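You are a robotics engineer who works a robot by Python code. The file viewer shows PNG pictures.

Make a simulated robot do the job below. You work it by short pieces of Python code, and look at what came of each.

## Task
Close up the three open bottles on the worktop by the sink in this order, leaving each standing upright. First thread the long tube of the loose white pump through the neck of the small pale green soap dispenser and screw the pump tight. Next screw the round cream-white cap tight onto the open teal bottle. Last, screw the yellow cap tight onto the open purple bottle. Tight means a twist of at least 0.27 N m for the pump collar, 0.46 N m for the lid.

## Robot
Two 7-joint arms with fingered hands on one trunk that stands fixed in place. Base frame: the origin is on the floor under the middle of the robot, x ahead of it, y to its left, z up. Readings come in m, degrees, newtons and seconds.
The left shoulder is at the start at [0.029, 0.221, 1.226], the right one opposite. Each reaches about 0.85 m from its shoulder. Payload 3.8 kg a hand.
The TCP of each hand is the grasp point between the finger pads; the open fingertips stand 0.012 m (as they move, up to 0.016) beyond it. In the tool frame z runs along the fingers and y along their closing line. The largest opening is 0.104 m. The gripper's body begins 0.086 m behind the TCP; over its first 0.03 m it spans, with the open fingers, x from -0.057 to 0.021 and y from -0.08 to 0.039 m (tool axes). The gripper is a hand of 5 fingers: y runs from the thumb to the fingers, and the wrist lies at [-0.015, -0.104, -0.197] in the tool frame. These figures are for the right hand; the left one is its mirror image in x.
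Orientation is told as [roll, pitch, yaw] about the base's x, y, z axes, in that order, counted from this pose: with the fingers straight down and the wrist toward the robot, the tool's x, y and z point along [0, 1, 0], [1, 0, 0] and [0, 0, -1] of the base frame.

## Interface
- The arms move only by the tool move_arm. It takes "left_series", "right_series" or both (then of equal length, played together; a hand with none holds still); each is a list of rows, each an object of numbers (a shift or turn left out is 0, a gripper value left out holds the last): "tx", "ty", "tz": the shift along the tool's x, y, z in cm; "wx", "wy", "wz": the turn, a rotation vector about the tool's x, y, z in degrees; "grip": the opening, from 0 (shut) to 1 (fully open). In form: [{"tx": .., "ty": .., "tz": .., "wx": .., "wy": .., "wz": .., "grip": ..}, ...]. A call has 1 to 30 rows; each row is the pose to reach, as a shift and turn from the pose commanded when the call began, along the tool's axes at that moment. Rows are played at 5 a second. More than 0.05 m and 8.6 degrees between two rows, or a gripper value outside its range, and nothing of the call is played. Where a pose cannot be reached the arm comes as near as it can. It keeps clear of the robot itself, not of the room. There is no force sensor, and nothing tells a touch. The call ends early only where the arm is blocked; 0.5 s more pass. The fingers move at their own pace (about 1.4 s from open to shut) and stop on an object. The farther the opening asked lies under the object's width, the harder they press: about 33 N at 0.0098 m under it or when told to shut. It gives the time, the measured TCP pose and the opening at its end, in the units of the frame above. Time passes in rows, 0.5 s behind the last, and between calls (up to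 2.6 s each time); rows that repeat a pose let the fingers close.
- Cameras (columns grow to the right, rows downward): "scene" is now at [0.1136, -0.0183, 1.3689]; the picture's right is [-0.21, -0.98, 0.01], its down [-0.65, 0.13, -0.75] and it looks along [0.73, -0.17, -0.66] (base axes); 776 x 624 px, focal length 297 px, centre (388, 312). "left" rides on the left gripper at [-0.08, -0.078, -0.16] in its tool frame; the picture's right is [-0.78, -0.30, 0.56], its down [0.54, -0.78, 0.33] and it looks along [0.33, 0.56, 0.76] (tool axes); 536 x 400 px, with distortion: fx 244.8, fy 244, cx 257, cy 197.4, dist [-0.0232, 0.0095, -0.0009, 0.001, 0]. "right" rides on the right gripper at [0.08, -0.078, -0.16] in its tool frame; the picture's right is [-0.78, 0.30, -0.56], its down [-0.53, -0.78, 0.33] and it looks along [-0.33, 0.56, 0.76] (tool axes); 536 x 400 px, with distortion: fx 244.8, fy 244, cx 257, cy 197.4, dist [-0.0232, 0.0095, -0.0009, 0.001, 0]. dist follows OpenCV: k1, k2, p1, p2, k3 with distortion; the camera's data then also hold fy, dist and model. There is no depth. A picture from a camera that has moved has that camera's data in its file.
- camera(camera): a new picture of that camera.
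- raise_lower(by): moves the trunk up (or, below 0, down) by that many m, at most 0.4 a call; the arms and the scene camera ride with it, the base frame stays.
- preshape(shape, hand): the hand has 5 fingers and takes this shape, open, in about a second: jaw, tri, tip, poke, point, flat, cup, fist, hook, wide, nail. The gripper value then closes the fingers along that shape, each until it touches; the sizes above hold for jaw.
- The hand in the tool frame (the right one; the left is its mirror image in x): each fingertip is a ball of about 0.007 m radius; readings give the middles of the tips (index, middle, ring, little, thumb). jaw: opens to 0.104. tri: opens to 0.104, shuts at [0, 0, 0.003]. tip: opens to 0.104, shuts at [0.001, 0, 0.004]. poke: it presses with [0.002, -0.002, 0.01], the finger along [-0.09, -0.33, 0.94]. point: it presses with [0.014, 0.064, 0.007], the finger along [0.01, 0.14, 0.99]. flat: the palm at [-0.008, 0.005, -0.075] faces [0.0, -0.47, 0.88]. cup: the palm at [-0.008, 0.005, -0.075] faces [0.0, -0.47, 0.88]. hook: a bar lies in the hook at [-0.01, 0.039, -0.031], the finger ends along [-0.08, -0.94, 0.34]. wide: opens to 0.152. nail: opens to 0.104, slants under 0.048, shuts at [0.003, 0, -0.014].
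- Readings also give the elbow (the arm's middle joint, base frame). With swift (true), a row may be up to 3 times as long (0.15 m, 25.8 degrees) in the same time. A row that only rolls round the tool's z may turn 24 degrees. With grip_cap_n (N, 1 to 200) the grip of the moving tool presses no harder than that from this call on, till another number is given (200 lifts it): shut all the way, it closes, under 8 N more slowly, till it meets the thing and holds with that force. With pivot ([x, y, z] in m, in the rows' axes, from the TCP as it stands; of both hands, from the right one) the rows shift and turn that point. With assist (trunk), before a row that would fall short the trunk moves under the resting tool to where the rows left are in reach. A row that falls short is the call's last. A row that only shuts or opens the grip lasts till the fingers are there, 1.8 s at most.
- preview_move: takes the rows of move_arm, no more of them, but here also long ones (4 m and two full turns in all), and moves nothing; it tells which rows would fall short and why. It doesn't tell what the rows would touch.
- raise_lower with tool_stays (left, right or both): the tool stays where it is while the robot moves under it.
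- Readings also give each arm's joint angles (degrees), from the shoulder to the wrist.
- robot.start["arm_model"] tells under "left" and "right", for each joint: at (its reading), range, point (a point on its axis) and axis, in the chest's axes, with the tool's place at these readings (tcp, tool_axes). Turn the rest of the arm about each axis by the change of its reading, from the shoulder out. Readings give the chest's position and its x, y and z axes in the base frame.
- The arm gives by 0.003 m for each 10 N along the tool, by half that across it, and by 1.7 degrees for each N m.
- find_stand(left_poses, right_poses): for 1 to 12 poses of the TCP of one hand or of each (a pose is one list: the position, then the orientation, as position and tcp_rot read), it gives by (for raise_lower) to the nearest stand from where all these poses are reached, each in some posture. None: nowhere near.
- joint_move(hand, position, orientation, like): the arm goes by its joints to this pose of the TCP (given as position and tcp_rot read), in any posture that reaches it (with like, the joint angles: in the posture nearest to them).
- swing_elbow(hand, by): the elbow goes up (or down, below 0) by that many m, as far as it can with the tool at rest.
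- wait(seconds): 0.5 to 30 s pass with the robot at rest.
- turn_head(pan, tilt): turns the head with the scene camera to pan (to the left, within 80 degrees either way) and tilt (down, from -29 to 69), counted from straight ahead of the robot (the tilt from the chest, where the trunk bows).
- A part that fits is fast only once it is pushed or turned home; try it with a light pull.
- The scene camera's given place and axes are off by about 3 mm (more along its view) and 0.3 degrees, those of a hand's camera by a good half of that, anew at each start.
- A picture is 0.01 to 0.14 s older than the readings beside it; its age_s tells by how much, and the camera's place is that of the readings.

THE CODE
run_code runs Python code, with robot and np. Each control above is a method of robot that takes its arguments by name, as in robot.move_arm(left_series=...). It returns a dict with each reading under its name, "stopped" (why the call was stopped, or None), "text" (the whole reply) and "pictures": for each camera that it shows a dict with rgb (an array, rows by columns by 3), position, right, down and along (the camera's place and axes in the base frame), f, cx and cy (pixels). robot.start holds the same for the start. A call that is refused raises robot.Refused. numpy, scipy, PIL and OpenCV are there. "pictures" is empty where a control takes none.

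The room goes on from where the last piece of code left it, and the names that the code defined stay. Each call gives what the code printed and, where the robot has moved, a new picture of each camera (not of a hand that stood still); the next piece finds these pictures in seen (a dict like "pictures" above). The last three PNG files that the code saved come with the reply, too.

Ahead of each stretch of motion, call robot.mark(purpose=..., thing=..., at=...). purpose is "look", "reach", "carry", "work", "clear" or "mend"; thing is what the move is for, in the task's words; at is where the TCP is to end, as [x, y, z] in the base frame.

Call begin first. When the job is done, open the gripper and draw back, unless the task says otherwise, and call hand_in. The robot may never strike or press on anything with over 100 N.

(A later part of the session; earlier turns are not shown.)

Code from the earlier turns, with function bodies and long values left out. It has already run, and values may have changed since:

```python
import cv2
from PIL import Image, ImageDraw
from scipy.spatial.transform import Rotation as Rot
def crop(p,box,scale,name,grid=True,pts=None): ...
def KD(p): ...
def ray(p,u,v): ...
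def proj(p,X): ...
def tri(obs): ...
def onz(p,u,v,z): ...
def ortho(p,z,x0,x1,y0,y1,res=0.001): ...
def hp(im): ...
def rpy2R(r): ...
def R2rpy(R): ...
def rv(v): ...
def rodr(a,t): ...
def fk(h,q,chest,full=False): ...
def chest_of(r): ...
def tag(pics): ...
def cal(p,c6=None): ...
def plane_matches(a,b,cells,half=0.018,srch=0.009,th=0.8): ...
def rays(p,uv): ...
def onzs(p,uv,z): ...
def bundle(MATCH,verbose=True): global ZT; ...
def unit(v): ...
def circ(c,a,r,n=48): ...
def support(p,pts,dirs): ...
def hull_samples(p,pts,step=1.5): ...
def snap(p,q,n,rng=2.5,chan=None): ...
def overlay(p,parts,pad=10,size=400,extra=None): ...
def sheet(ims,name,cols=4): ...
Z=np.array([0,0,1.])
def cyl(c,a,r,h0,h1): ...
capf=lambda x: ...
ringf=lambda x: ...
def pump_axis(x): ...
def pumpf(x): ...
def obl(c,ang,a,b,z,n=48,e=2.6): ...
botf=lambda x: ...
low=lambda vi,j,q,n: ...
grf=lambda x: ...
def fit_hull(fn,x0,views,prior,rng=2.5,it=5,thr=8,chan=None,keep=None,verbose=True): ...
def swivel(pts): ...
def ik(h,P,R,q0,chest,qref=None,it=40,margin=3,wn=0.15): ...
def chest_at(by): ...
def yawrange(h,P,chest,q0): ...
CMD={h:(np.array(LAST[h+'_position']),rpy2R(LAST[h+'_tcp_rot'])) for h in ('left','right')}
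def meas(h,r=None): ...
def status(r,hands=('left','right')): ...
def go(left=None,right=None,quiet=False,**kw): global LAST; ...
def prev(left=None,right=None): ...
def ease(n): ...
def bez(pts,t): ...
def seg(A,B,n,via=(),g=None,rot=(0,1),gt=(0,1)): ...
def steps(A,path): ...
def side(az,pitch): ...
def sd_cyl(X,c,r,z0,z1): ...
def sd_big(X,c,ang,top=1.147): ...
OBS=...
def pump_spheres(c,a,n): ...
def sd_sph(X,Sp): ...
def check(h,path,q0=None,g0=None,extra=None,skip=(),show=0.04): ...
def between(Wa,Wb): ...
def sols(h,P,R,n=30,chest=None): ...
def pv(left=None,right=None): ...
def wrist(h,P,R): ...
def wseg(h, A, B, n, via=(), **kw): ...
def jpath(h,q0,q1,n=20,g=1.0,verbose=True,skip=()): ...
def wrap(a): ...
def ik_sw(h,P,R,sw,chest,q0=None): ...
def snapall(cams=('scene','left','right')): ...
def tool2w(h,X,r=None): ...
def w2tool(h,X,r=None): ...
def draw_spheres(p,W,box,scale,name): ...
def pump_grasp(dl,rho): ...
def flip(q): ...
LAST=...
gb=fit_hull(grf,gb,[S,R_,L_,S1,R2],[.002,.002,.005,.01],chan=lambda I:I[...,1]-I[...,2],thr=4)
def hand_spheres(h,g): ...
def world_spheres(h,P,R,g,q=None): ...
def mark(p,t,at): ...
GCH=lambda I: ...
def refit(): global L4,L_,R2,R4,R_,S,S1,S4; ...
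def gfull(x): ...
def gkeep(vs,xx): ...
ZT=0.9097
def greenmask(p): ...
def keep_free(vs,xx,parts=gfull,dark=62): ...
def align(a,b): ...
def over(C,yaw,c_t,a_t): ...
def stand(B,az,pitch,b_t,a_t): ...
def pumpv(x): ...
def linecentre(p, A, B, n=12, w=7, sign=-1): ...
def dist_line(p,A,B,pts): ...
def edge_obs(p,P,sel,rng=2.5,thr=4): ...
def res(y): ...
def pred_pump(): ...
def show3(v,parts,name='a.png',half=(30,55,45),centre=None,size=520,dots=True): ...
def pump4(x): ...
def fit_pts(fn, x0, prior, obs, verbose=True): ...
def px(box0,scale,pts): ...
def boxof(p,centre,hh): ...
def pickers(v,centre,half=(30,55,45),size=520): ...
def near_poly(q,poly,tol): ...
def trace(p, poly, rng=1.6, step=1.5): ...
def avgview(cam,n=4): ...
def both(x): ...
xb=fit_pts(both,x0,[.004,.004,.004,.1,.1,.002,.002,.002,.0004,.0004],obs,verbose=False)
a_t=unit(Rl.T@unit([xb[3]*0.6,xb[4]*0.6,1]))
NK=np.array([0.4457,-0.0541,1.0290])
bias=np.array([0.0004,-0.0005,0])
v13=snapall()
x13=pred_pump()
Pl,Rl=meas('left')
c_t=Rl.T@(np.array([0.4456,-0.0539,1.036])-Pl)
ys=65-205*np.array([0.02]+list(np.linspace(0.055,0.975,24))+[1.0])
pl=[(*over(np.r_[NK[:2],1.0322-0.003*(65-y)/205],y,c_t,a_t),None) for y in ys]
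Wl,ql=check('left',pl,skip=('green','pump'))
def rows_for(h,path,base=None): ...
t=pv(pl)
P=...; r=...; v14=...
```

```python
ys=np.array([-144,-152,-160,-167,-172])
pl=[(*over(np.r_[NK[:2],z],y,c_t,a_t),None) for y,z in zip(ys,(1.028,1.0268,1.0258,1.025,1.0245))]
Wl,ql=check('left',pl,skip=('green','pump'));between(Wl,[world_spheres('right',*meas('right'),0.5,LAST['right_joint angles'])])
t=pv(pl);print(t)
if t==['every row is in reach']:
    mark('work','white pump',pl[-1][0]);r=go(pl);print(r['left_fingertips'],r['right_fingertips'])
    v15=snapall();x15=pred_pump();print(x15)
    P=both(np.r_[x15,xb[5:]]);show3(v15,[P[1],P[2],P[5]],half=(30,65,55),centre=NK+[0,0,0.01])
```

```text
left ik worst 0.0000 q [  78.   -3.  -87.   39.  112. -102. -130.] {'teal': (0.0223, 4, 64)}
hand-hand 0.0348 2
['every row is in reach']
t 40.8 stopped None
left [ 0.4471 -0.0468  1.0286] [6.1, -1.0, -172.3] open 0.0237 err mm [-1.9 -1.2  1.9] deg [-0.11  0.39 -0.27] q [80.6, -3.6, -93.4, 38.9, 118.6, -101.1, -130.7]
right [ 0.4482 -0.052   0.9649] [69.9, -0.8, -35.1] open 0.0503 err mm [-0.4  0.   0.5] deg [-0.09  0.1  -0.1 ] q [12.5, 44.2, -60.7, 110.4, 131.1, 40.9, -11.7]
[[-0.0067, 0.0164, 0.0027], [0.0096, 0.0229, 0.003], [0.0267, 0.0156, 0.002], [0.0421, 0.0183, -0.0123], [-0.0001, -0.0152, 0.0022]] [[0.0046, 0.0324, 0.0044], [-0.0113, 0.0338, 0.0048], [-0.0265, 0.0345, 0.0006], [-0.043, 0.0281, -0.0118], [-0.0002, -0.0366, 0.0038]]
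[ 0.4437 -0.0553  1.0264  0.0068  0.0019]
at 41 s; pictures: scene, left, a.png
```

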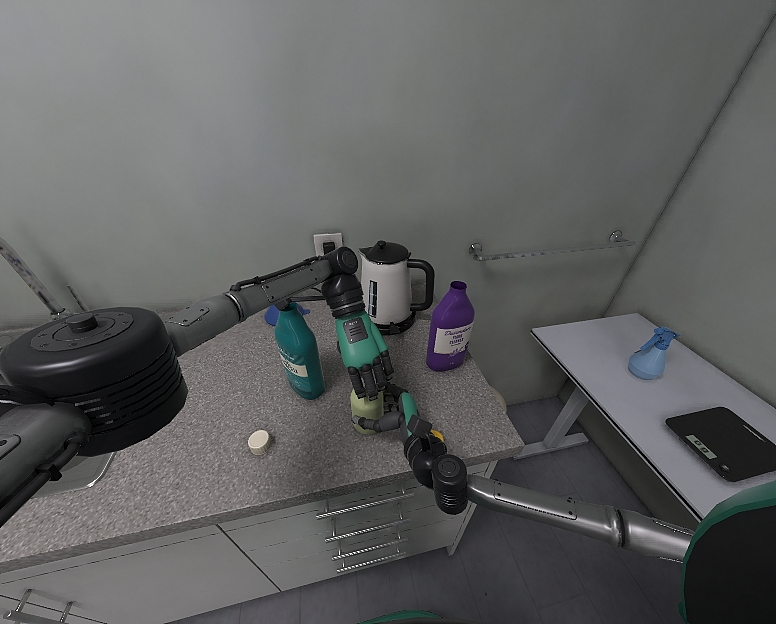

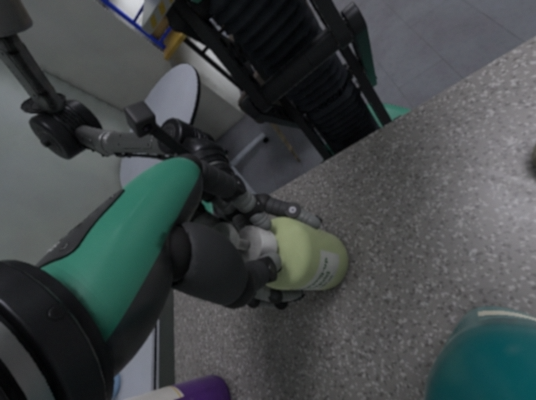

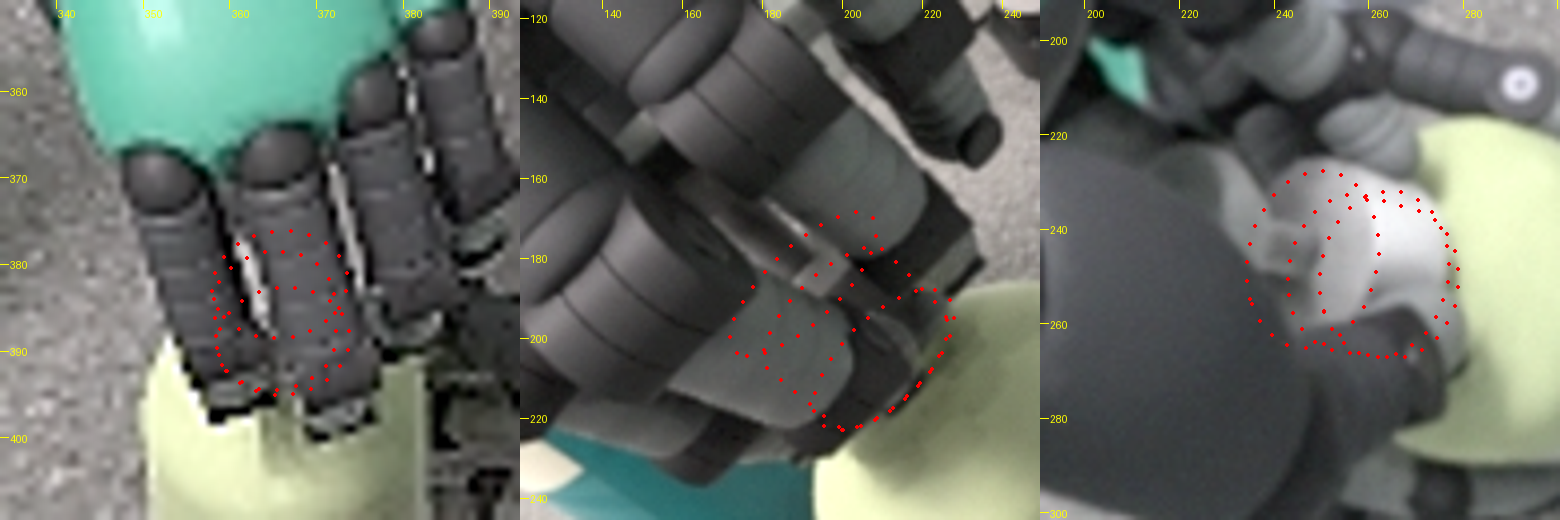

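```python
c2=np.array([0.004,0.002,0.003]);a2=np.array([0,0,-1.])
def blend(yaw,z,s,g,XY):
    return (*over(np.r_[XY,z],yaw,(1-s)*c_t+s*c2,unit((1-s)*a_t+s*a2)),g)
XY=np.array([0.4450,-0.0542])
pl=[blend(-172,1.0262,0,0.36,XY),blend(-172,1.028,0,0.48,XY),blend(-168,1.042,0.25,0.5,XY),blend(-160,1.062,0.5,0.5,XY),blend(-152,1.078,0.75,0.5,XY),blend(-144,1.086,1,0.5,XY)]
Pt=pl[-1][0]
pl+=[(Pt,rpy2R([0,0,y]),0.5) for y in (-128,-107,-85,-63,-41,-19,0,14)]
pl+=[blend(y,z,1,0.5,XY) for y,z in ((22,1.080),(30,1.066),(38,1.050),(45,1.038),(51,1.030),(55,1.0265))]
naz=np.radians(-52);OBS['pump']=lambda X:sd_sph(X,pump_spheres(np.r_[XY,1.0265],Z,np.array([np.cos(naz),np.sin(naz),0])))
gb[:2]=XY
Wl,ql=check('left',pl);print([round((OBS['pump'](W[:,:3])-W[:,3]).min(),4) for W in Wl]);between(Wl,[world_spheres('right',*meas('right'),0.5,LAST['right_joint angles'])])
t=pv(pl);print(t)
if t==['every row is in reach']:
    mark('reach','white pump',pl[-1][0]);r=go(pl)
    v16=snapall();x16=np.r_[XY,1.0265,0,0]
    P=both(np.r_[x16,xb[5:]]);show3(v16,[P[1],P[2],P[5]],half=(30,65,55),centre=NK+[0,0,0.01])
```

```text
left ik worst 0.0000 q [  82.   -2.  -98.   78.   57. -108.  134.] {'teal': (0.0241, 0, 64), 'green': (0.0006, 0, 17), 'pump': (-0.0019, 0, 17)}
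[np.float64(-0.0019), np.float64(0.0043), np.float64(0.0096), np.float64(0.0116), np.float64(0.0183), np.float64(0.0237), np.float64(0.0231), np.float64(0.0172), np.float64(0.0127), np.float64(0.0127), np.float64(0.0129), np.float64(0.0168), np.float64(0.0228), np.float64(0.0256), np.float64(0.0199), np.float64(0.0139), np.float64(0.0137), np.float64(0.01), np.float64(0.0084), np.float64(0.0083)]
hand-hand 0.0247 19
['every row is in reach']
t 45.5 stopped None
left [ 0.4461 -0.0575  1.0294] [0.1, 0.0, 55.0] open 0.0521 err mm [-1.   0.6 -0.1] deg [ 0.06  0.08 -0.  ] q [87.5, -3.4, -104.5, 78.2, 65.2, -103.0, 137.5]
right [ 0.448  -0.0523  0.9649] [69.9, -0.8, -34.9] open 0.0503 err mm [-0.6 -0.3  0.5] deg [-0.09  0.09  0.1 ] q [12.3, 44.2, -60.6, 110.3, 130.9, 40.7, -11.5]
at 46 s; pictures: scene, left, a.png
```

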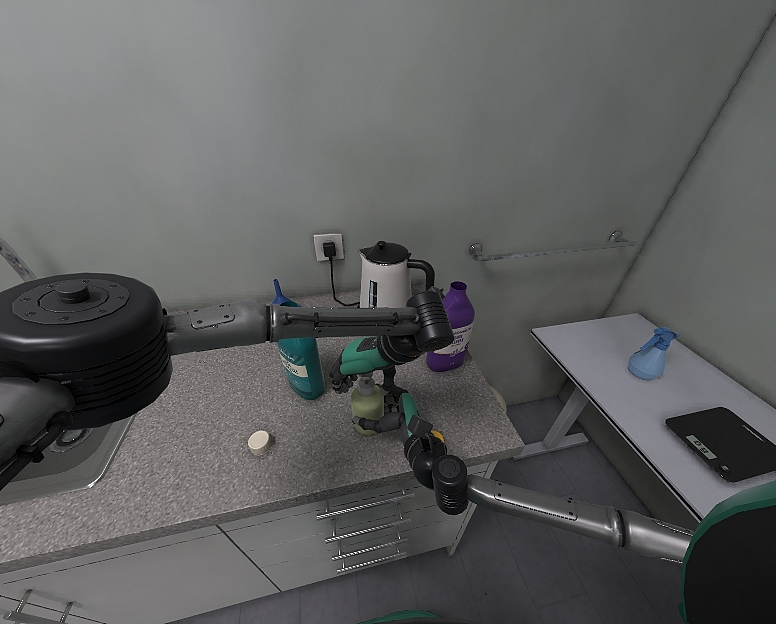

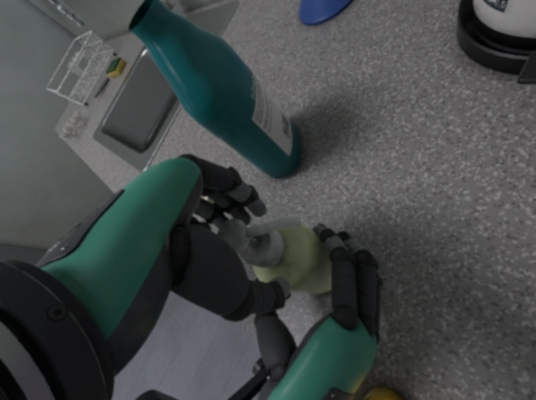

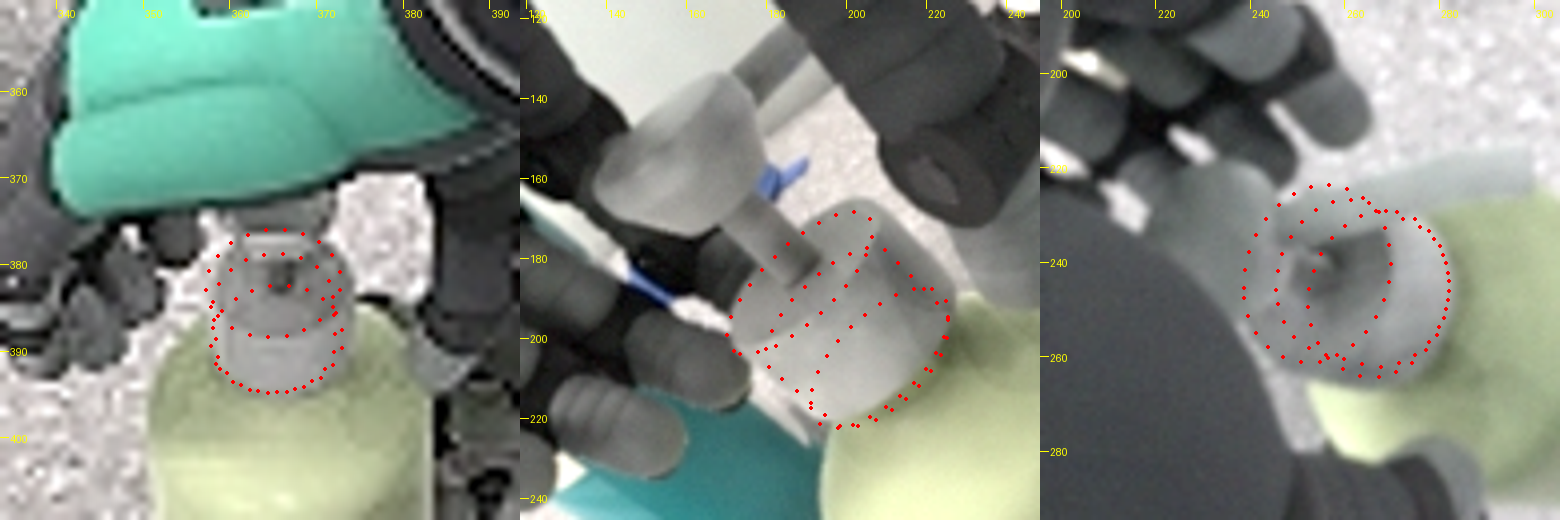

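```python
L16=cal(v16['left']);tipn=onz(L16,298,221,1.0265+0.030);print('spout',tipn[:2]-XY,np.degrees(np.arctan2(*(tipn[:2]-XY)[::-1])))
XY=np.array([0.4452,-0.0547]);ZC=1.0262
def turn(y0,y1,z0,z1,XY,c=None,g=None,step=8.4):
    n=int(np.ceil(abs(y1-y0)/step));return [(*over(np.r_[XY,z0+(z1-z0)*t],y0+(y1-y0)*t,c2 if c is None else c,a2),g) for t in np.linspace(0,1,n+1)[1:]]
def twist(r=None):
    return [round(float(np.degrees(Rot.from_matrix(meas(h,r)[1]@CMD[h][1].T).as_rotvec())[2]),2) for h in ('left','right')]
H=over(np.r_[XY,ZC],55,c2,a2)
pl=[(*H,g) for g in (0.36,0.25,0.14,0.14)]+turn(55,-5,ZC,ZC-0.002,XY)
mark('work','white pump',pl[-1][0]);r=go(pl);print(twist(),r['left_fingertips'])
v17=snapall();x17=np.r_[XY,1.0255,0,0];P=both(np.r_[x17,xb[5:]]);show3(v17,[P[1],P[2]],half=(30,65,55),centre=NK+[0,0,0.01])
```

```text
spout [ 0.0288 -0.0373] -52.294804998415195
t 49.2 stopped None
left [ 0.4417 -0.0586  1.0276] [0.2, -0.1, -5.2] open 0.0232 err mm [-1.2 -0.1  0.4] deg [ 0.19 -0.12 -0.2 ] q [91.6, 16.4, -107.8, 104.4, 47.6, -72.5, 95.2]
right [ 0.448  -0.0517  0.9647] [69.7, -0.7, -35.1] open 0.0511 err mm [-0.6  0.3  0.3] deg [-0.2   0.29 -0.1 ] q [12.5, 44.4, -60.6, 111.1, 131.7, 41.2, -12.3]
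[-0.2, -0.1] [[-0.0055, 0.0179, 0.0041], [0.0109, 0.0218, 0.0041], [0.027, 0.0154, 0.0015], [0.0423, 0.0176, -0.012], [-0.0009, -0.0173, 0.0023]]
at 49 s; pictures: scene, left, a.png
```

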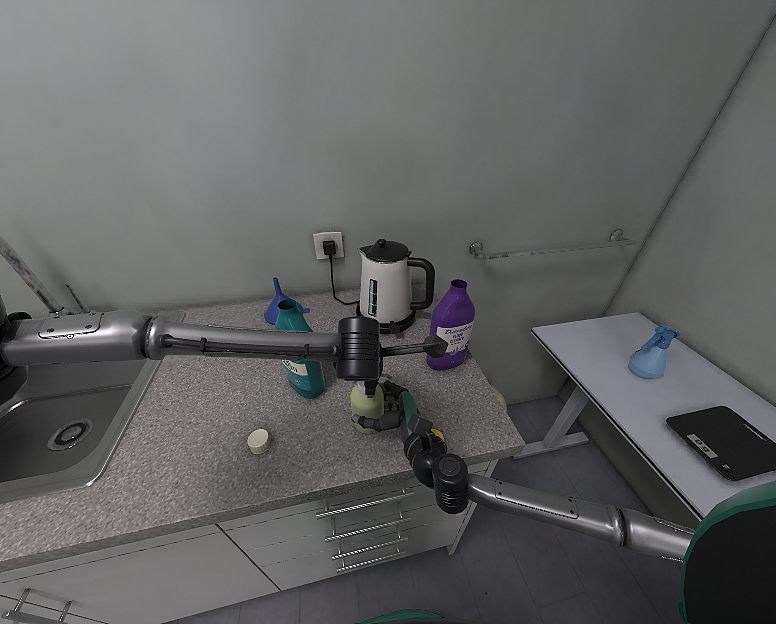

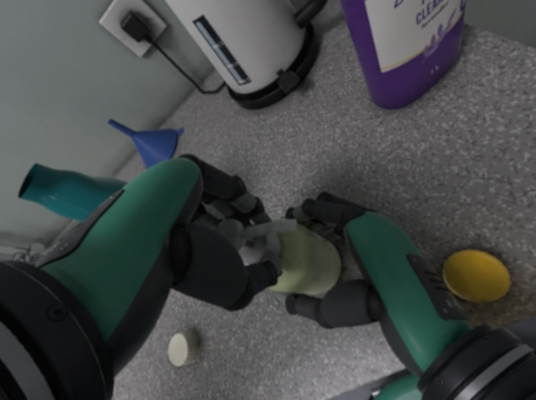

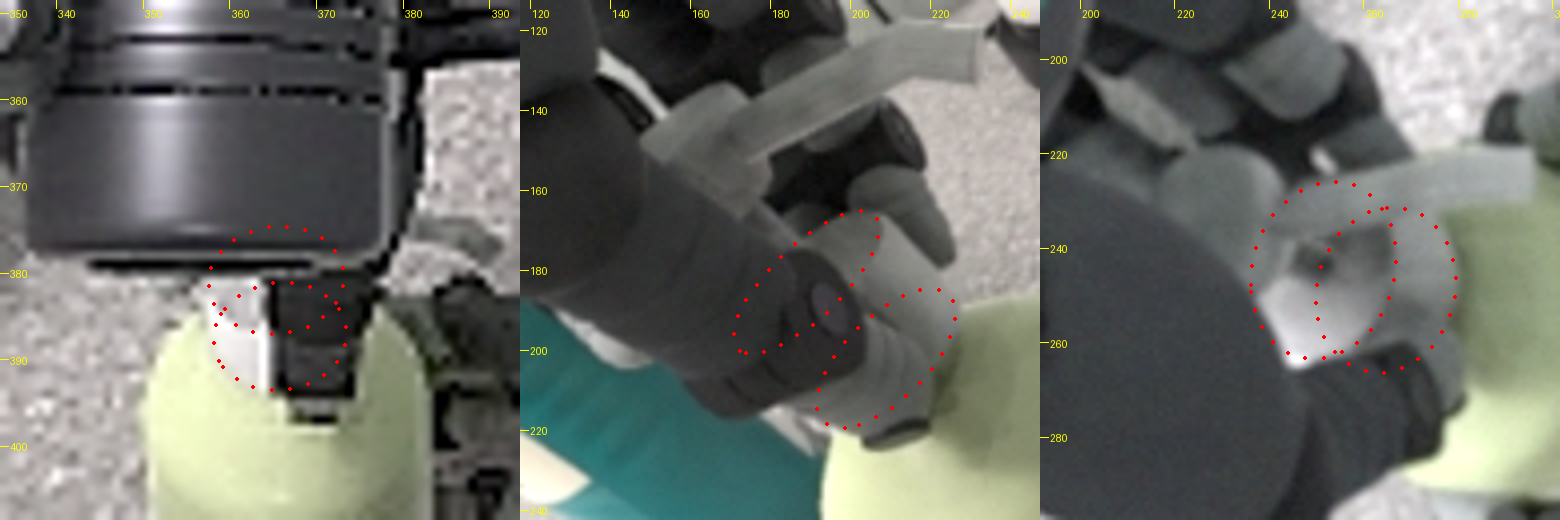

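```python
yaw=-5;z=ZC-0.002;log=[]
def patch(p,box): 
    g=p['rgb'].astype(np.float32).mean(2)[box[1]:box[3],box[0]:box[2]];return g
mark('work','white pump',CMD['left'][0])
ims=[crop(v17['left'],(215,195,320,275),4,None)]
while yaw>-130:
    pl=turn(yaw,yaw-42,z,z-0.0009,XY);yaw-=42;z-=0.0009
    r=go(pl,quiet=True);tw=twist();print(yaw,tw,np.round((meas('left')[0]-CMD['left'][0])*1000,1),r['left_opening'],r['right_opening'])
    p=robot.camera(camera='left')['pictures']['left'];ims.append(crop(p,(215,195,320,275),4,None))
    if r['stopped'] or tw[0]-tw[1]>0.45: break
sheet(ims,'a.png',4)
```

```text
-47 [-0.2, -0.2] [ 0.2 -1.   1.6] 0.0232 0.0511
-89 [-0.3, -0.2] [-2.4 -0.6  1.7] 0.0235 0.0511
-131 [-0.1, -0.2] [-0.4  1.3  2.1] 0.023 0.0511
at 54 s; pictures: scene, left, a.png
```

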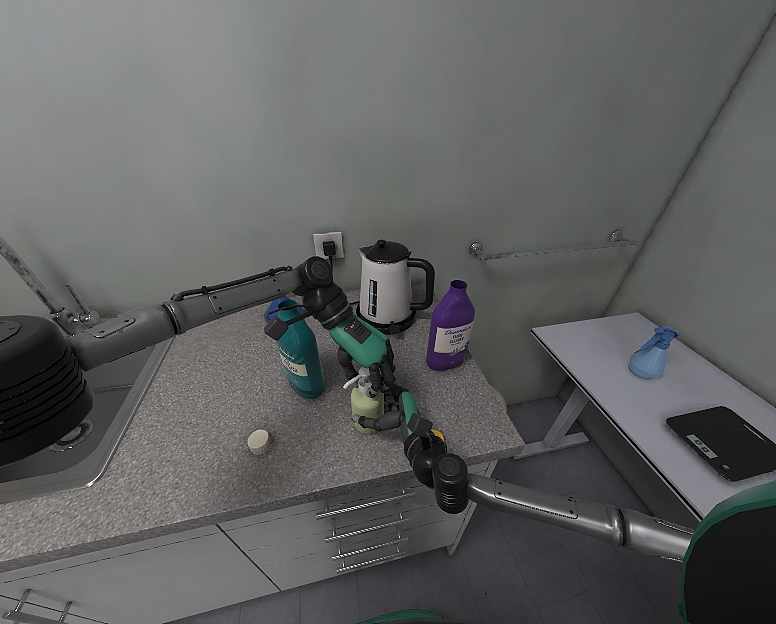

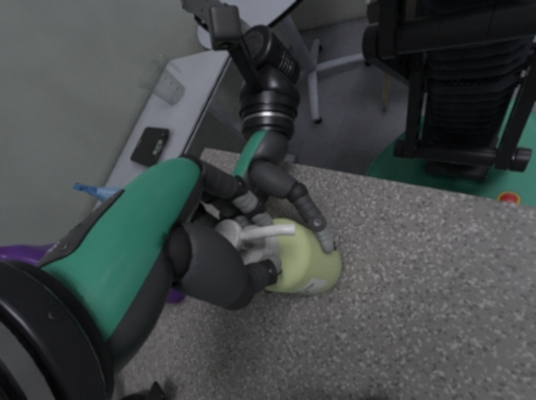

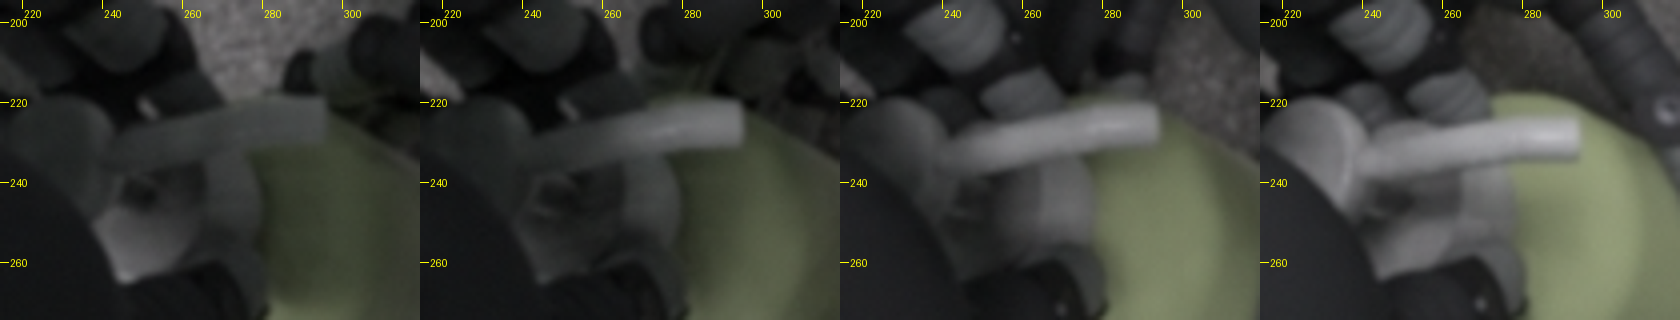

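```python
v18=snapall()
def bright(p,box,g=0.75):
    q=dict(p);I=p['rgb'].astype(np.float32);sub=I[max(box[1],0):box[3],max(box[0],0):box[2]]
    q['rgb']=np.clip(255*(I/np.percentile(sub,99.5))**g,0,255).astype(np.uint8);return q
box=(130,115,260,245)
sheet([crop(bright(v['right'],box),box,4,None) for v in (v13,v16,v17,v18)],'a.png',2)
def unwrap(p,c,r,z0,z1,az0=-180,az1=180):
    az=np.radians(np.arange(az0,az1,0.5));zs=np.arange(z1,z0,-r*np.radians(0.5))
    Zz,A=np.meshgrid(zs,az,indexing='ij');X=np.stack([c[0]+r*np.cos(A),c[1]+r*np.sin(A),Zz],-1)
    uv=proj(p,X.reshape(-1,3)).reshape(A.shape+(2,)).astype(np.float32);im=cv2.remap(p['rgb'],uv[...,0],uv[...,1],cv2.INTER_CUBIC)
    n=np.stack([np.cos(A),np.sin(A),0*A],-1);im[((p['position']-X)*n).sum(-1)<0]=0
    im=Image.fromarray(im);d=ImageDraw.Draw(im)
    for a in range(az0,az1,20): d.text(((a-az0)*2,0),'|%d'%a,fill=(255,255,0))
    return im
sheet([unwrap(cal(v['left']),[0.4444,-0.0545],0.0318,ZT,ZT+0.088,-40,200) for v in (v14,v15,v18)],'b.png',3)
```

```text
at 54 s; pictures: a.png, b.png
```

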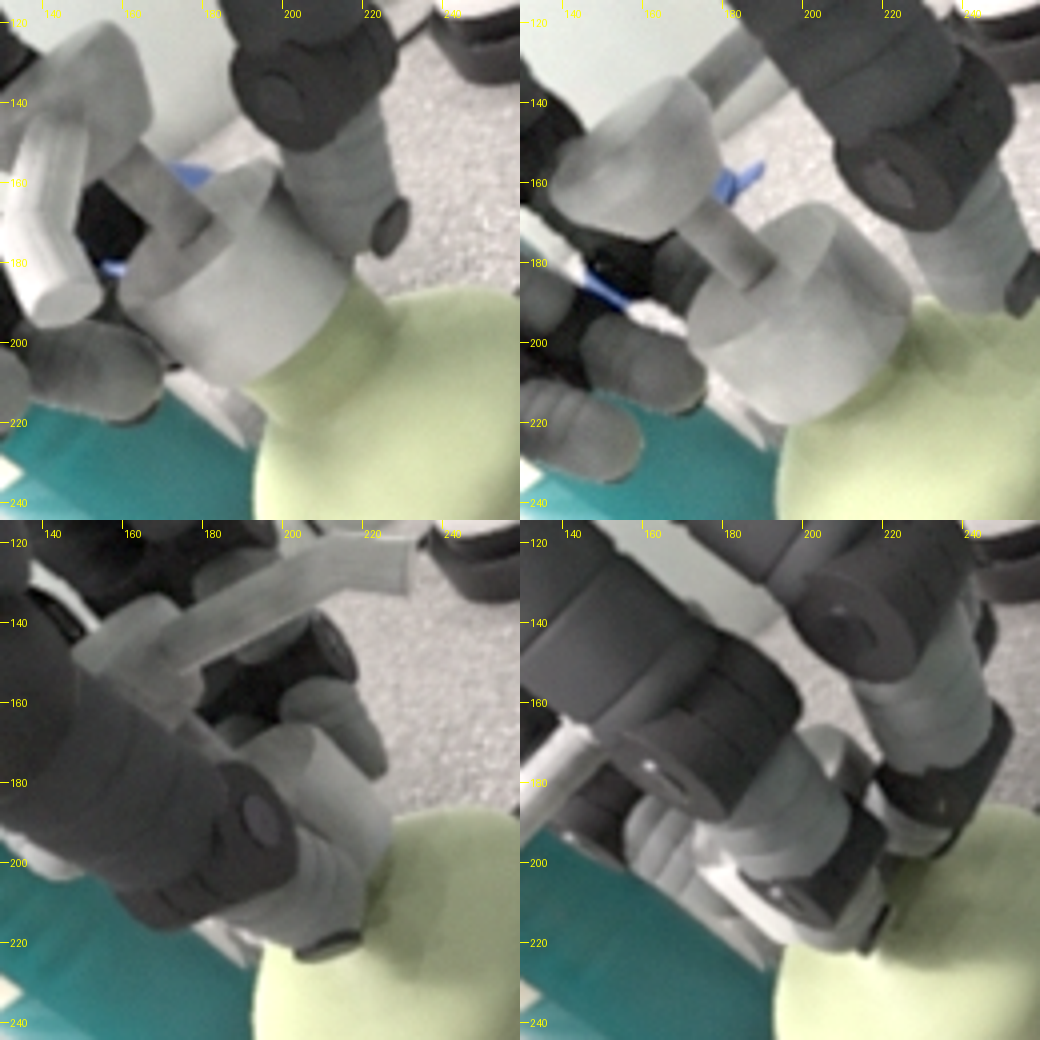

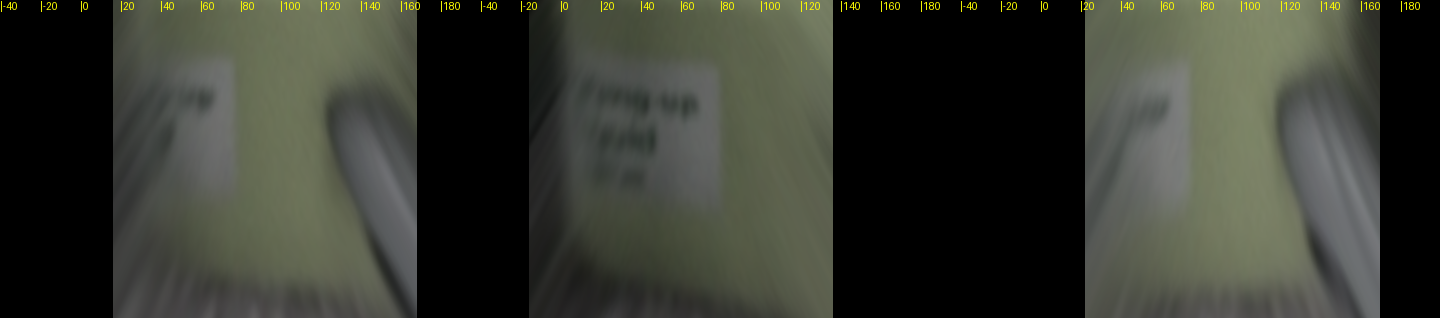

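```python
pl=turn(yaw,-172,z,z-0.0003,XY);yaw=-172;z-=0.0003
Wl,ql=check('left',pl,skip=('green','pump'));t=pv(pl);print(t)
mark('work','white pump',pl[-1][0])
r=go(pl);tw=twist();print(tw)
va=snapall(('left','right'))
if tw[0]-tw[1]<0.45:
    H=over(np.r_[XY,z+0.008],yaw,c2,a2);r=go([(*over(np.r_[XY,z+0.004],yaw,c2,a2),None),(*H,None)]);print(twist())
vb=snapall(('left','right'))
sheet([crop(bright(v['left'],(215,195,320,295)),(215,195,320,295),5,None) for v in (va,vb)]+[crop(bright(v['right'],box),box,4,None) for v in (va,vb)],'a.png',2)
```

```text
left ik worst 0.0000 q [  79.  -10.  -90.   30.  111. -106. -129.] {'teal': (0.0336, 4, 64)}
['every row is in reach']
t 55.0 stopped None
left [ 0.4457 -0.0503  1.0262] [0.0, -0.1, -172.1] open 0.023 err mm [-0.9  0.2  2. ] deg [-0.01  0.1  -0.1 ] q [81.3, -10.3, -96.4, 30.5, 117.6, -104.3, -129.8]
right [ 0.4473 -0.0524  0.9649] [69.9, -0.8, -35.2] open 0.0506 err mm [-1.3 -0.4  0.5] deg [-0.09  0.1  -0.2 ] q [12.5, 44.3, -60.5, 110.6, 131.4, 40.9, -11.8]
[-0.1, -0.2]
t 55.9 stopped None
left [ 0.4454 -0.0506  1.0313] [-0.1, 0.0, -172.0] open 0.0223 err mm [-1.2 -0.1 -0.9] deg [0.1  0.01 0.  ] q [81.7, -9.5, -95.9, 32.0, 117.5, -104.4, -128.8]
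right [ 0.4488 -0.0516  0.9657] [70.0, -0.6, -35.0] open 0.0506 err mm [0.2 0.4 1.3] deg [ 0.11  0.2  -0.  ] q [12.5, 44.4, -60.5, 111.0, 131.5, 40.9, -11.9]
[0.0, -0.0]
at 56 s; pictures: scene, left, a.png
```

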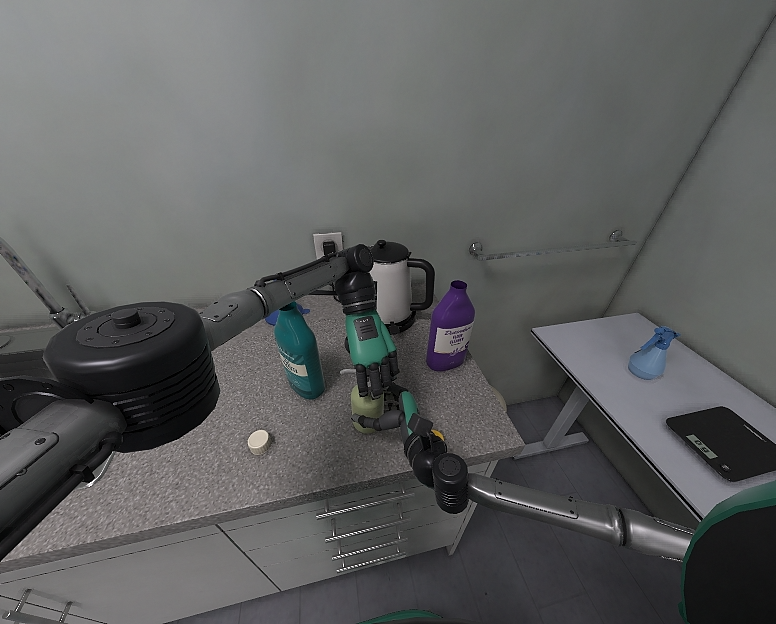

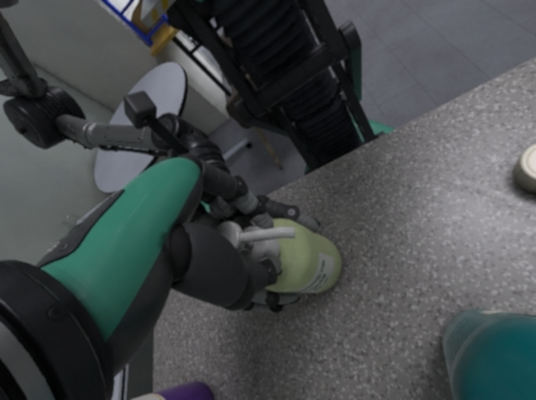

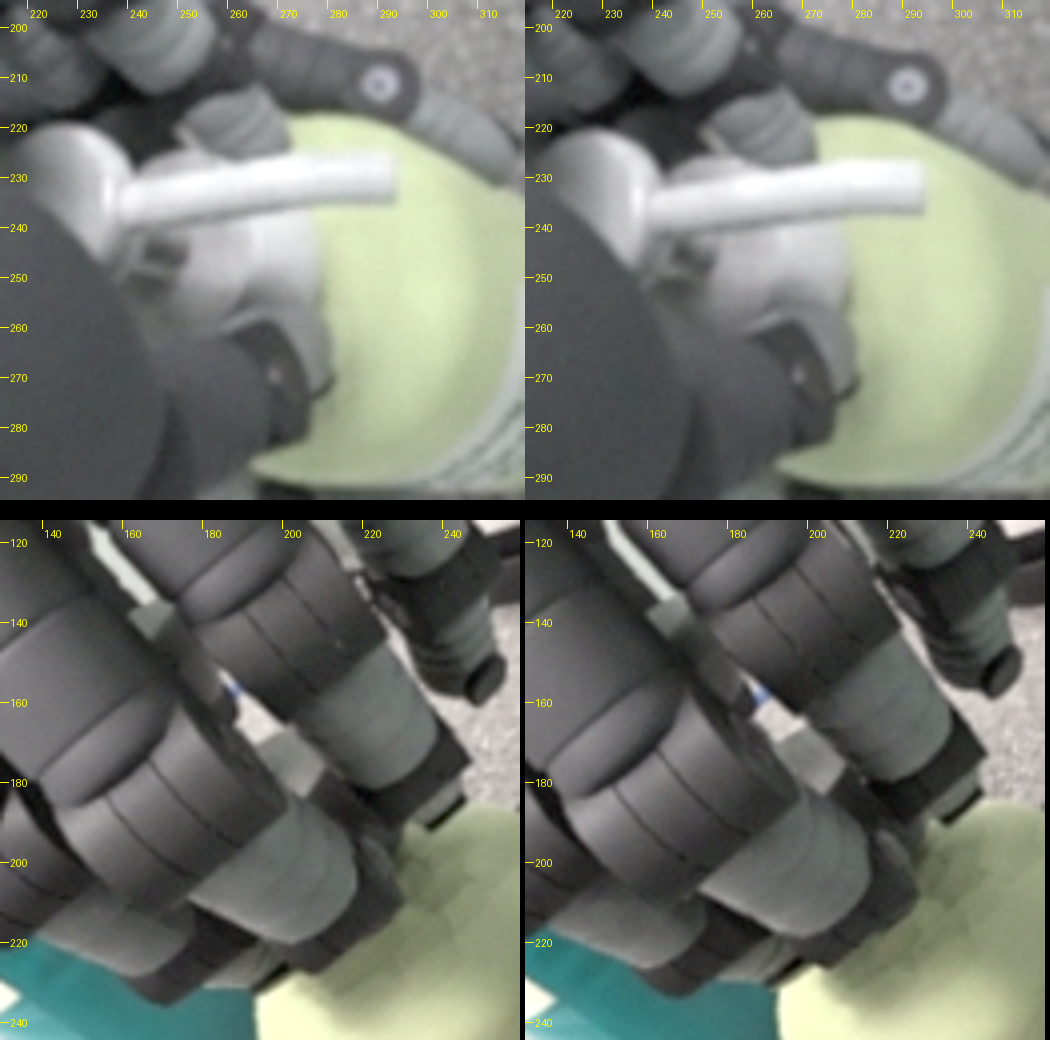

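```python
XY=np.array([0.4450,-0.0545]);ZC=1.0250
def at(yaw,z,g,c=None): return (*over(np.r_[XY,z],yaw,c2 if c is None else c,a2),g)
pl=[at(-172,1.0262,0.36),at(-172,1.028,0.48),at(-168,1.042,0.5),at(-160,1.062,0.5),at(-152,1.078,0.5),at(-144,1.085,0.5)]
Pt=pl[-1][0];pl+=[(Pt,rpy2R([0,0,y]),0.5) for y in (-128,-106,-84,-62,-45)]
pl+=[at(y,z,0.5) for y,z in ((-37,1.078),(-29,1.064),(-21,1.048),(-14,1.036),(-8,1.028),(-4,ZC))]
naz=np.radians(78);OBS['pump']=lambda X:sd_sph(X,pump_spheres(np.r_[XY,ZC],Z,np.array([np.cos(naz),np.sin(naz),0])))
Wl,ql=check('left',pl);print([float(round((OBS['pump'](W[:,:3])-W[:,3]).min(),4)) for W in Wl]);between(Wl,[world_spheres('right',*meas('right'),0.5,LAST['right_joint angles'])])
print(steps(CMD['left'],pl));t=pv(pl);print(t)
if t==['every row is in reach']:
    mark('reach','white pump',pl[-1][0]);r=go(pl)
    v19=snapall();x19=np.r_[XY,ZC,0,0]
    P=both(np.r_[x19,xb[5:]]);show3(v19,[P[1],P[2]],half=(30,65,55),centre=NK+[0,0,0.01])
```

```text
left ik worst 0.0000 q [ 76.  19. -93. 104.  37. -82.  86.] {'teal': (0.0377, 0, 64), 'green': (0.0039, 0, 17), 'pump': (0.0012, 0, 17)}
[0.0012, 0.0073, 0.0121, 0.0133, 0.0184, 0.0207, 0.0162, 0.0133, 0.0158, 0.0222, 0.0231, 0.0197, 0.0138, 0.0138, 0.0098, 0.0083, 0.0083]
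hand-hand 0.0264 16
(np.float64(0.02), np.float64(22.0))
['every row is in reach']
t 60.0 stopped None
left [ 0.4432 -0.0577  1.0288] [-0.1, 0.0, -4.0] open 0.0521 err mm [0.5 0.7 0.8] deg [-0.1   0.01  0.  ] q [98.5, 13.7, -114.7, 104.4, 51.8, -67.7, 101.0]
right [ 0.4486 -0.0518  0.9654] [69.9, -0.6, -34.9] open 0.0511 err mm [0.  0.2 1. ] deg [0.02 0.26 0.1 ] q [12.4, 44.5, -60.5, 111.0, 131.5, 41.0, -12.1]
at 60 s; pictures: scene, left, a.png
```

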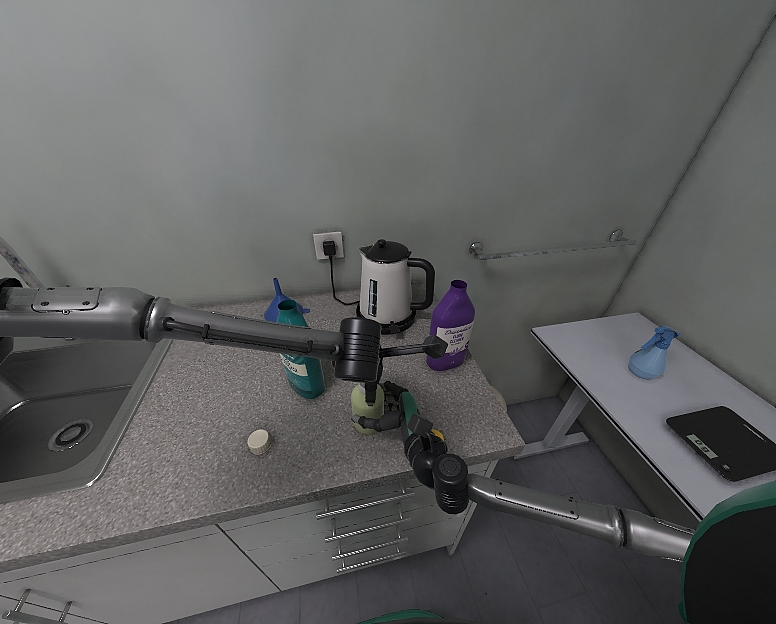

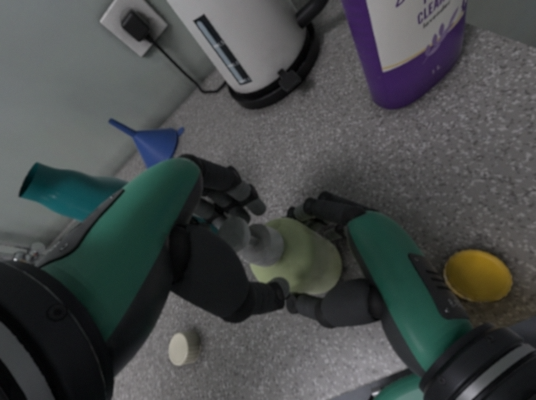

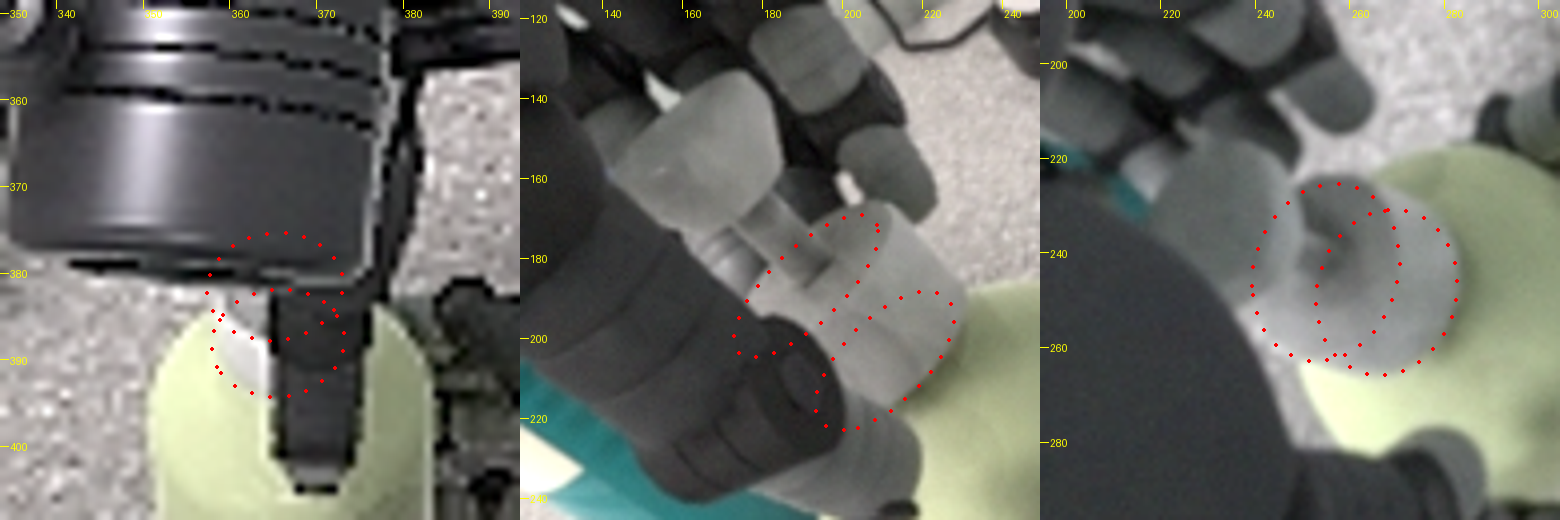

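```python
XY=np.array([0.4456,-0.0549]);yaw=-4;z=ZC
mark('work','white pump',CMD['left'][0])
ims=[];first=True
while yaw>-140:
    pl=([at(yaw,z,g) for g in (0.36,0.25,0.14,0.14)] if first else [])+turn(yaw,yaw-42,z,z-0.0006,XY);yaw-=42;z-=0.0006;first=False
    r=go(pl,quiet=True);tw=twist();print(yaw,tw,np.round((meas('left')[0]-CMD['left'][0])*1000,1),np.round((meas('right')[0]-CMD['right'][0])*1000,1),r['left_opening'],r['right_opening'])
    v=snapall();ims+=[crop(bright(v['left'],(195,175,345,325)),(195,175,345,325),2.6,None),crop(bright(v['right'],(110,90,280,260)),(110,90,280,260),2.3,None),crop(bright(v['scene'],(325,345,415,435)),(325,345,415,435),4.3,None)]
    if r['stopped'] or tw[0]-tw[1]>0.45: break
sheet(ims,'a.png',3)
```

```text
-46 [0.2, -0.1] [0.3 0.6 0.7] [0.3 0.1 0.9] 0.0226 0.051
-88 [0.3, -0.1] [-0.1 -2.   1.9] [0.1 0.3 0.9] 0.0232 0.051
-130 [0.1, -0.1] [-0.6 -0.4  1.9] [0.2 0.3 0.8] 0.0232 0.0509
-172 [0.2, -0.1] [-1.2 -1.   2.2] [ 0.1 -0.1  0.6] 0.0232 0.0506
at 68 s; pictures: scene, left, a.png
```

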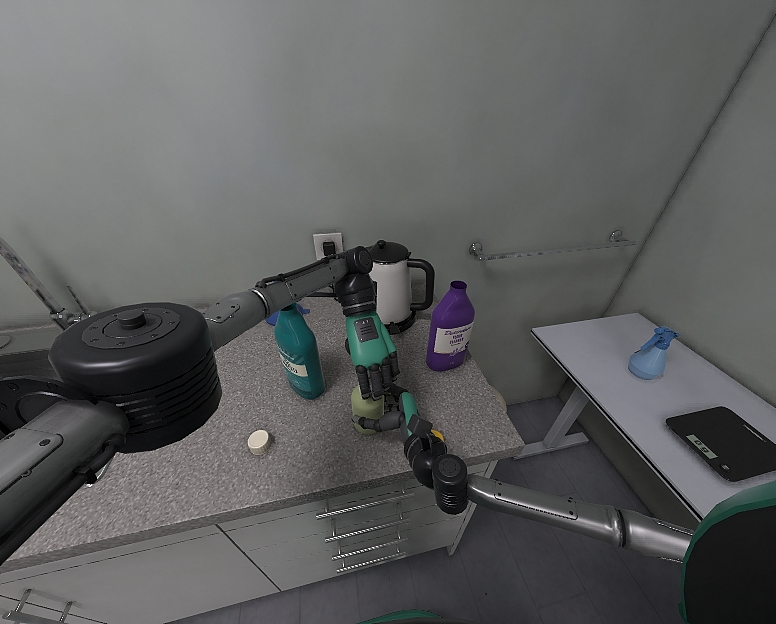

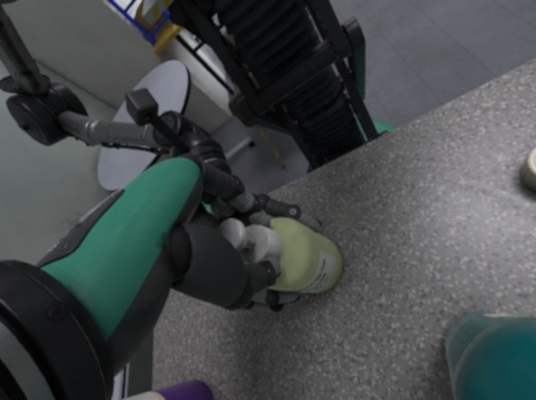

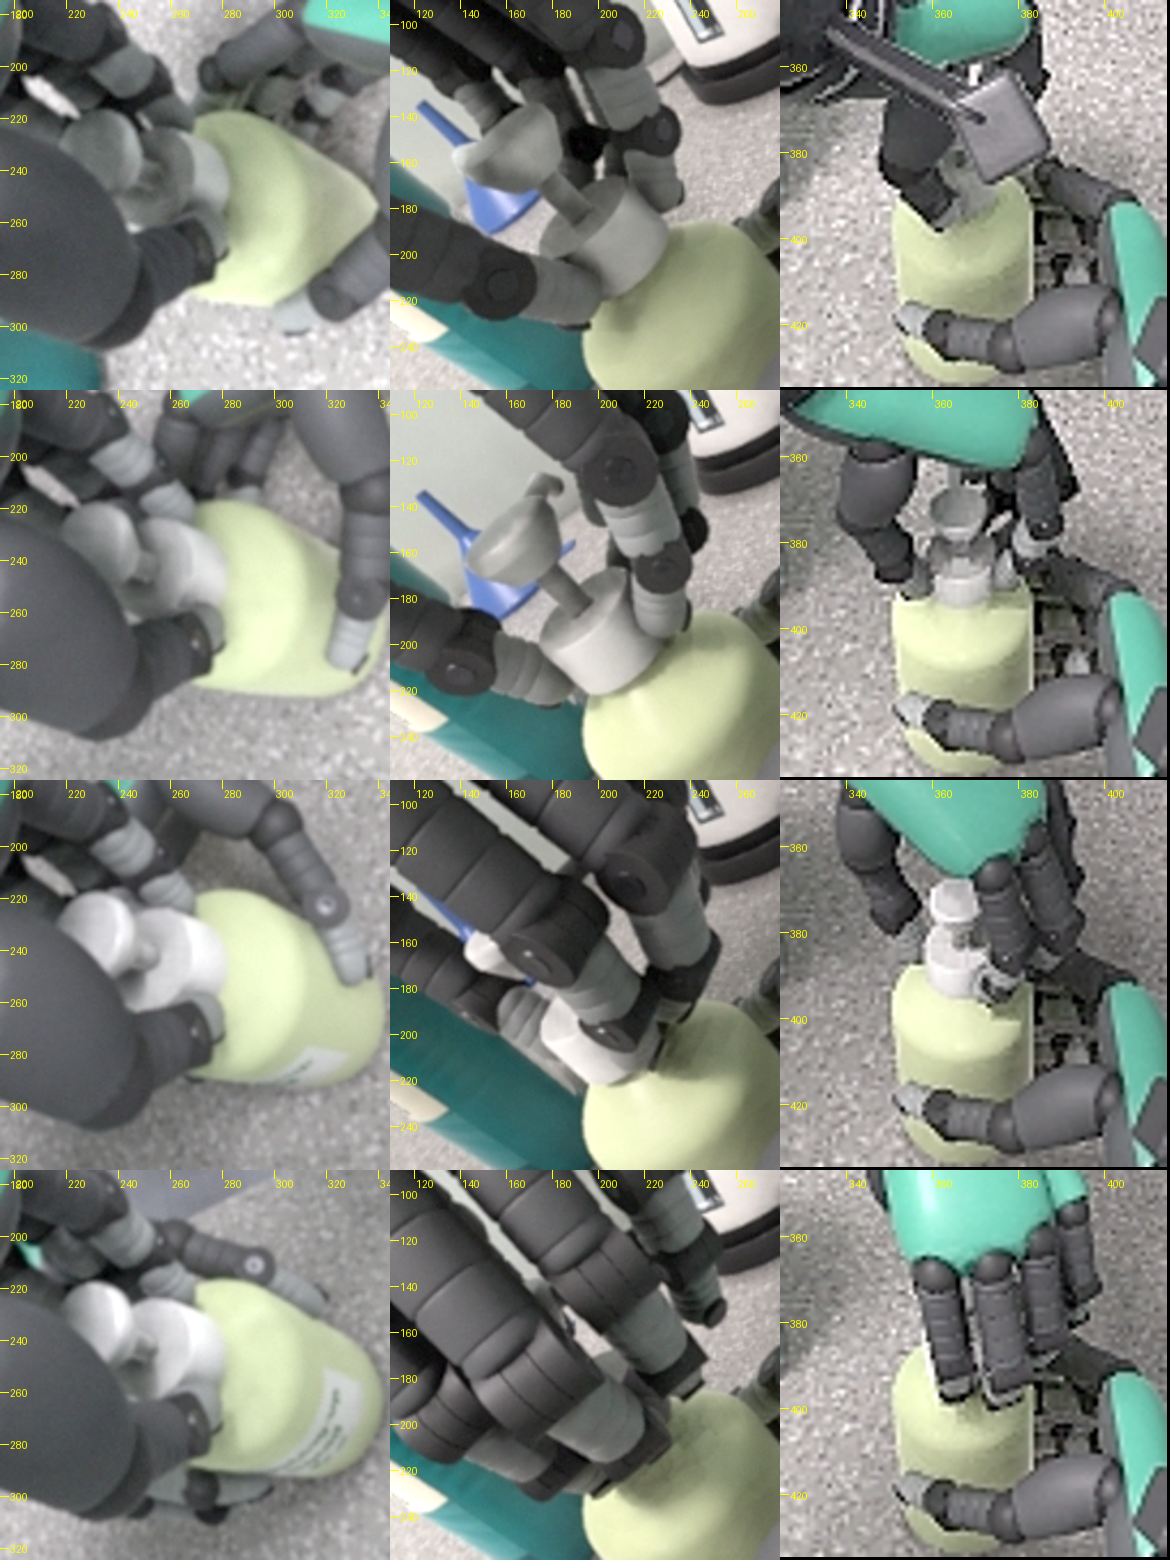

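```python
v20=v;R20,S20,L20=[cal(v20[c]) for c in ('right','scene','left')]
def spout(C,az):
    d=np.array([np.cos(np.radians(az)),np.sin(np.radians(az)),0]);return np.array([C+Z*0.034+d*0.012,C+Z*0.034+d*0.036,C+Z*0.028+d*0.048])
C=np.r_[XY,1.025]
for az in (40,20,0,-10,-20,-40,-60,-90): print(az,proj(R20,spout(C,az)).round(0).tolist(),proj(S20,spout(C,az)).round(0).tolist(),proj(L20,spout(C,az)).round(0).tolist())
b=(120,70,290,240);im1=crop(bright(R20,b,0.55),b,4,None);b=(340,350,410,420);im2=crop(bright(S20,b,0.55),b,9.7,None)
sheet([im1,im2],'a.png',2)
b=(160,160,320,320);crop(bright(L20,b,0.5),b,5,'b.png')
sheet([unwrap(cal(vv['left']),[0.4444,-0.0545],0.0318,ZT,ZT+0.088,-40,200) for vv in (v15,va,v20)],'c.png',3)
```

```text
40 [[150.0, 157.0], [137.0, 159.0], [138.0, 165.0]] [[360.0, 370.0], [350.0, 364.0], [346.0, 363.0]] [[245.0, 247.0], [271.0, 268.0], [290.0, 281.0]]
20 [[155.0, 152.0], [150.0, 146.0], [155.0, 149.0]] [[361.0, 369.0], [355.0, 360.0], [353.0, 359.0]] [[241.0, 252.0], [258.0, 283.0], [273.0, 302.0]]
0 [[160.0, 148.0], [164.0, 134.0], [172.0, 134.0]] [[364.0, 368.0], [362.0, 359.0], [361.0, 356.0]] [[237.0, 255.0], [242.0, 293.0], [251.0, 313.0]]
-10 [[163.0, 146.0], [171.0, 129.0], [181.0, 128.0]] [[365.0, 368.0], [365.0, 358.0], [365.0, 356.0]] [[234.0, 256.0], [234.0, 294.0], [240.0, 315.0]]
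-20 [[165.0, 144.0], [178.0, 124.0], [189.0, 122.0]] [[366.0, 368.0], [368.0, 359.0], [370.0, 356.0]] [[232.0, 256.0], [227.0, 294.0], [230.0, 314.0]]
-40 [[170.0, 142.0], [190.0, 117.0], [206.0, 113.0]] [[368.0, 369.0], [374.0, 360.0], [378.0, 358.0]] [[227.0, 255.0], [213.0, 288.0], [212.0, 306.0]]
-60 [[173.0, 141.0], [201.0, 113.0], [220.0, 109.0]] [[370.0, 370.0], [380.0, 363.0], [384.0, 362.0]] [[224.0, 252.0], [204.0, 277.0], [200.0, 290.0]]
-90 [[174.0, 144.0], [208.0, 117.0], [233.0, 113.0]] [[371.0, 372.0], [384.0, 370.0], [390.0, 371.0]] [[221.0, 244.0], [197.0, 255.0], [192.0, 261.0]]
at 68 s; pictures: a.png, b.png, c.png
```

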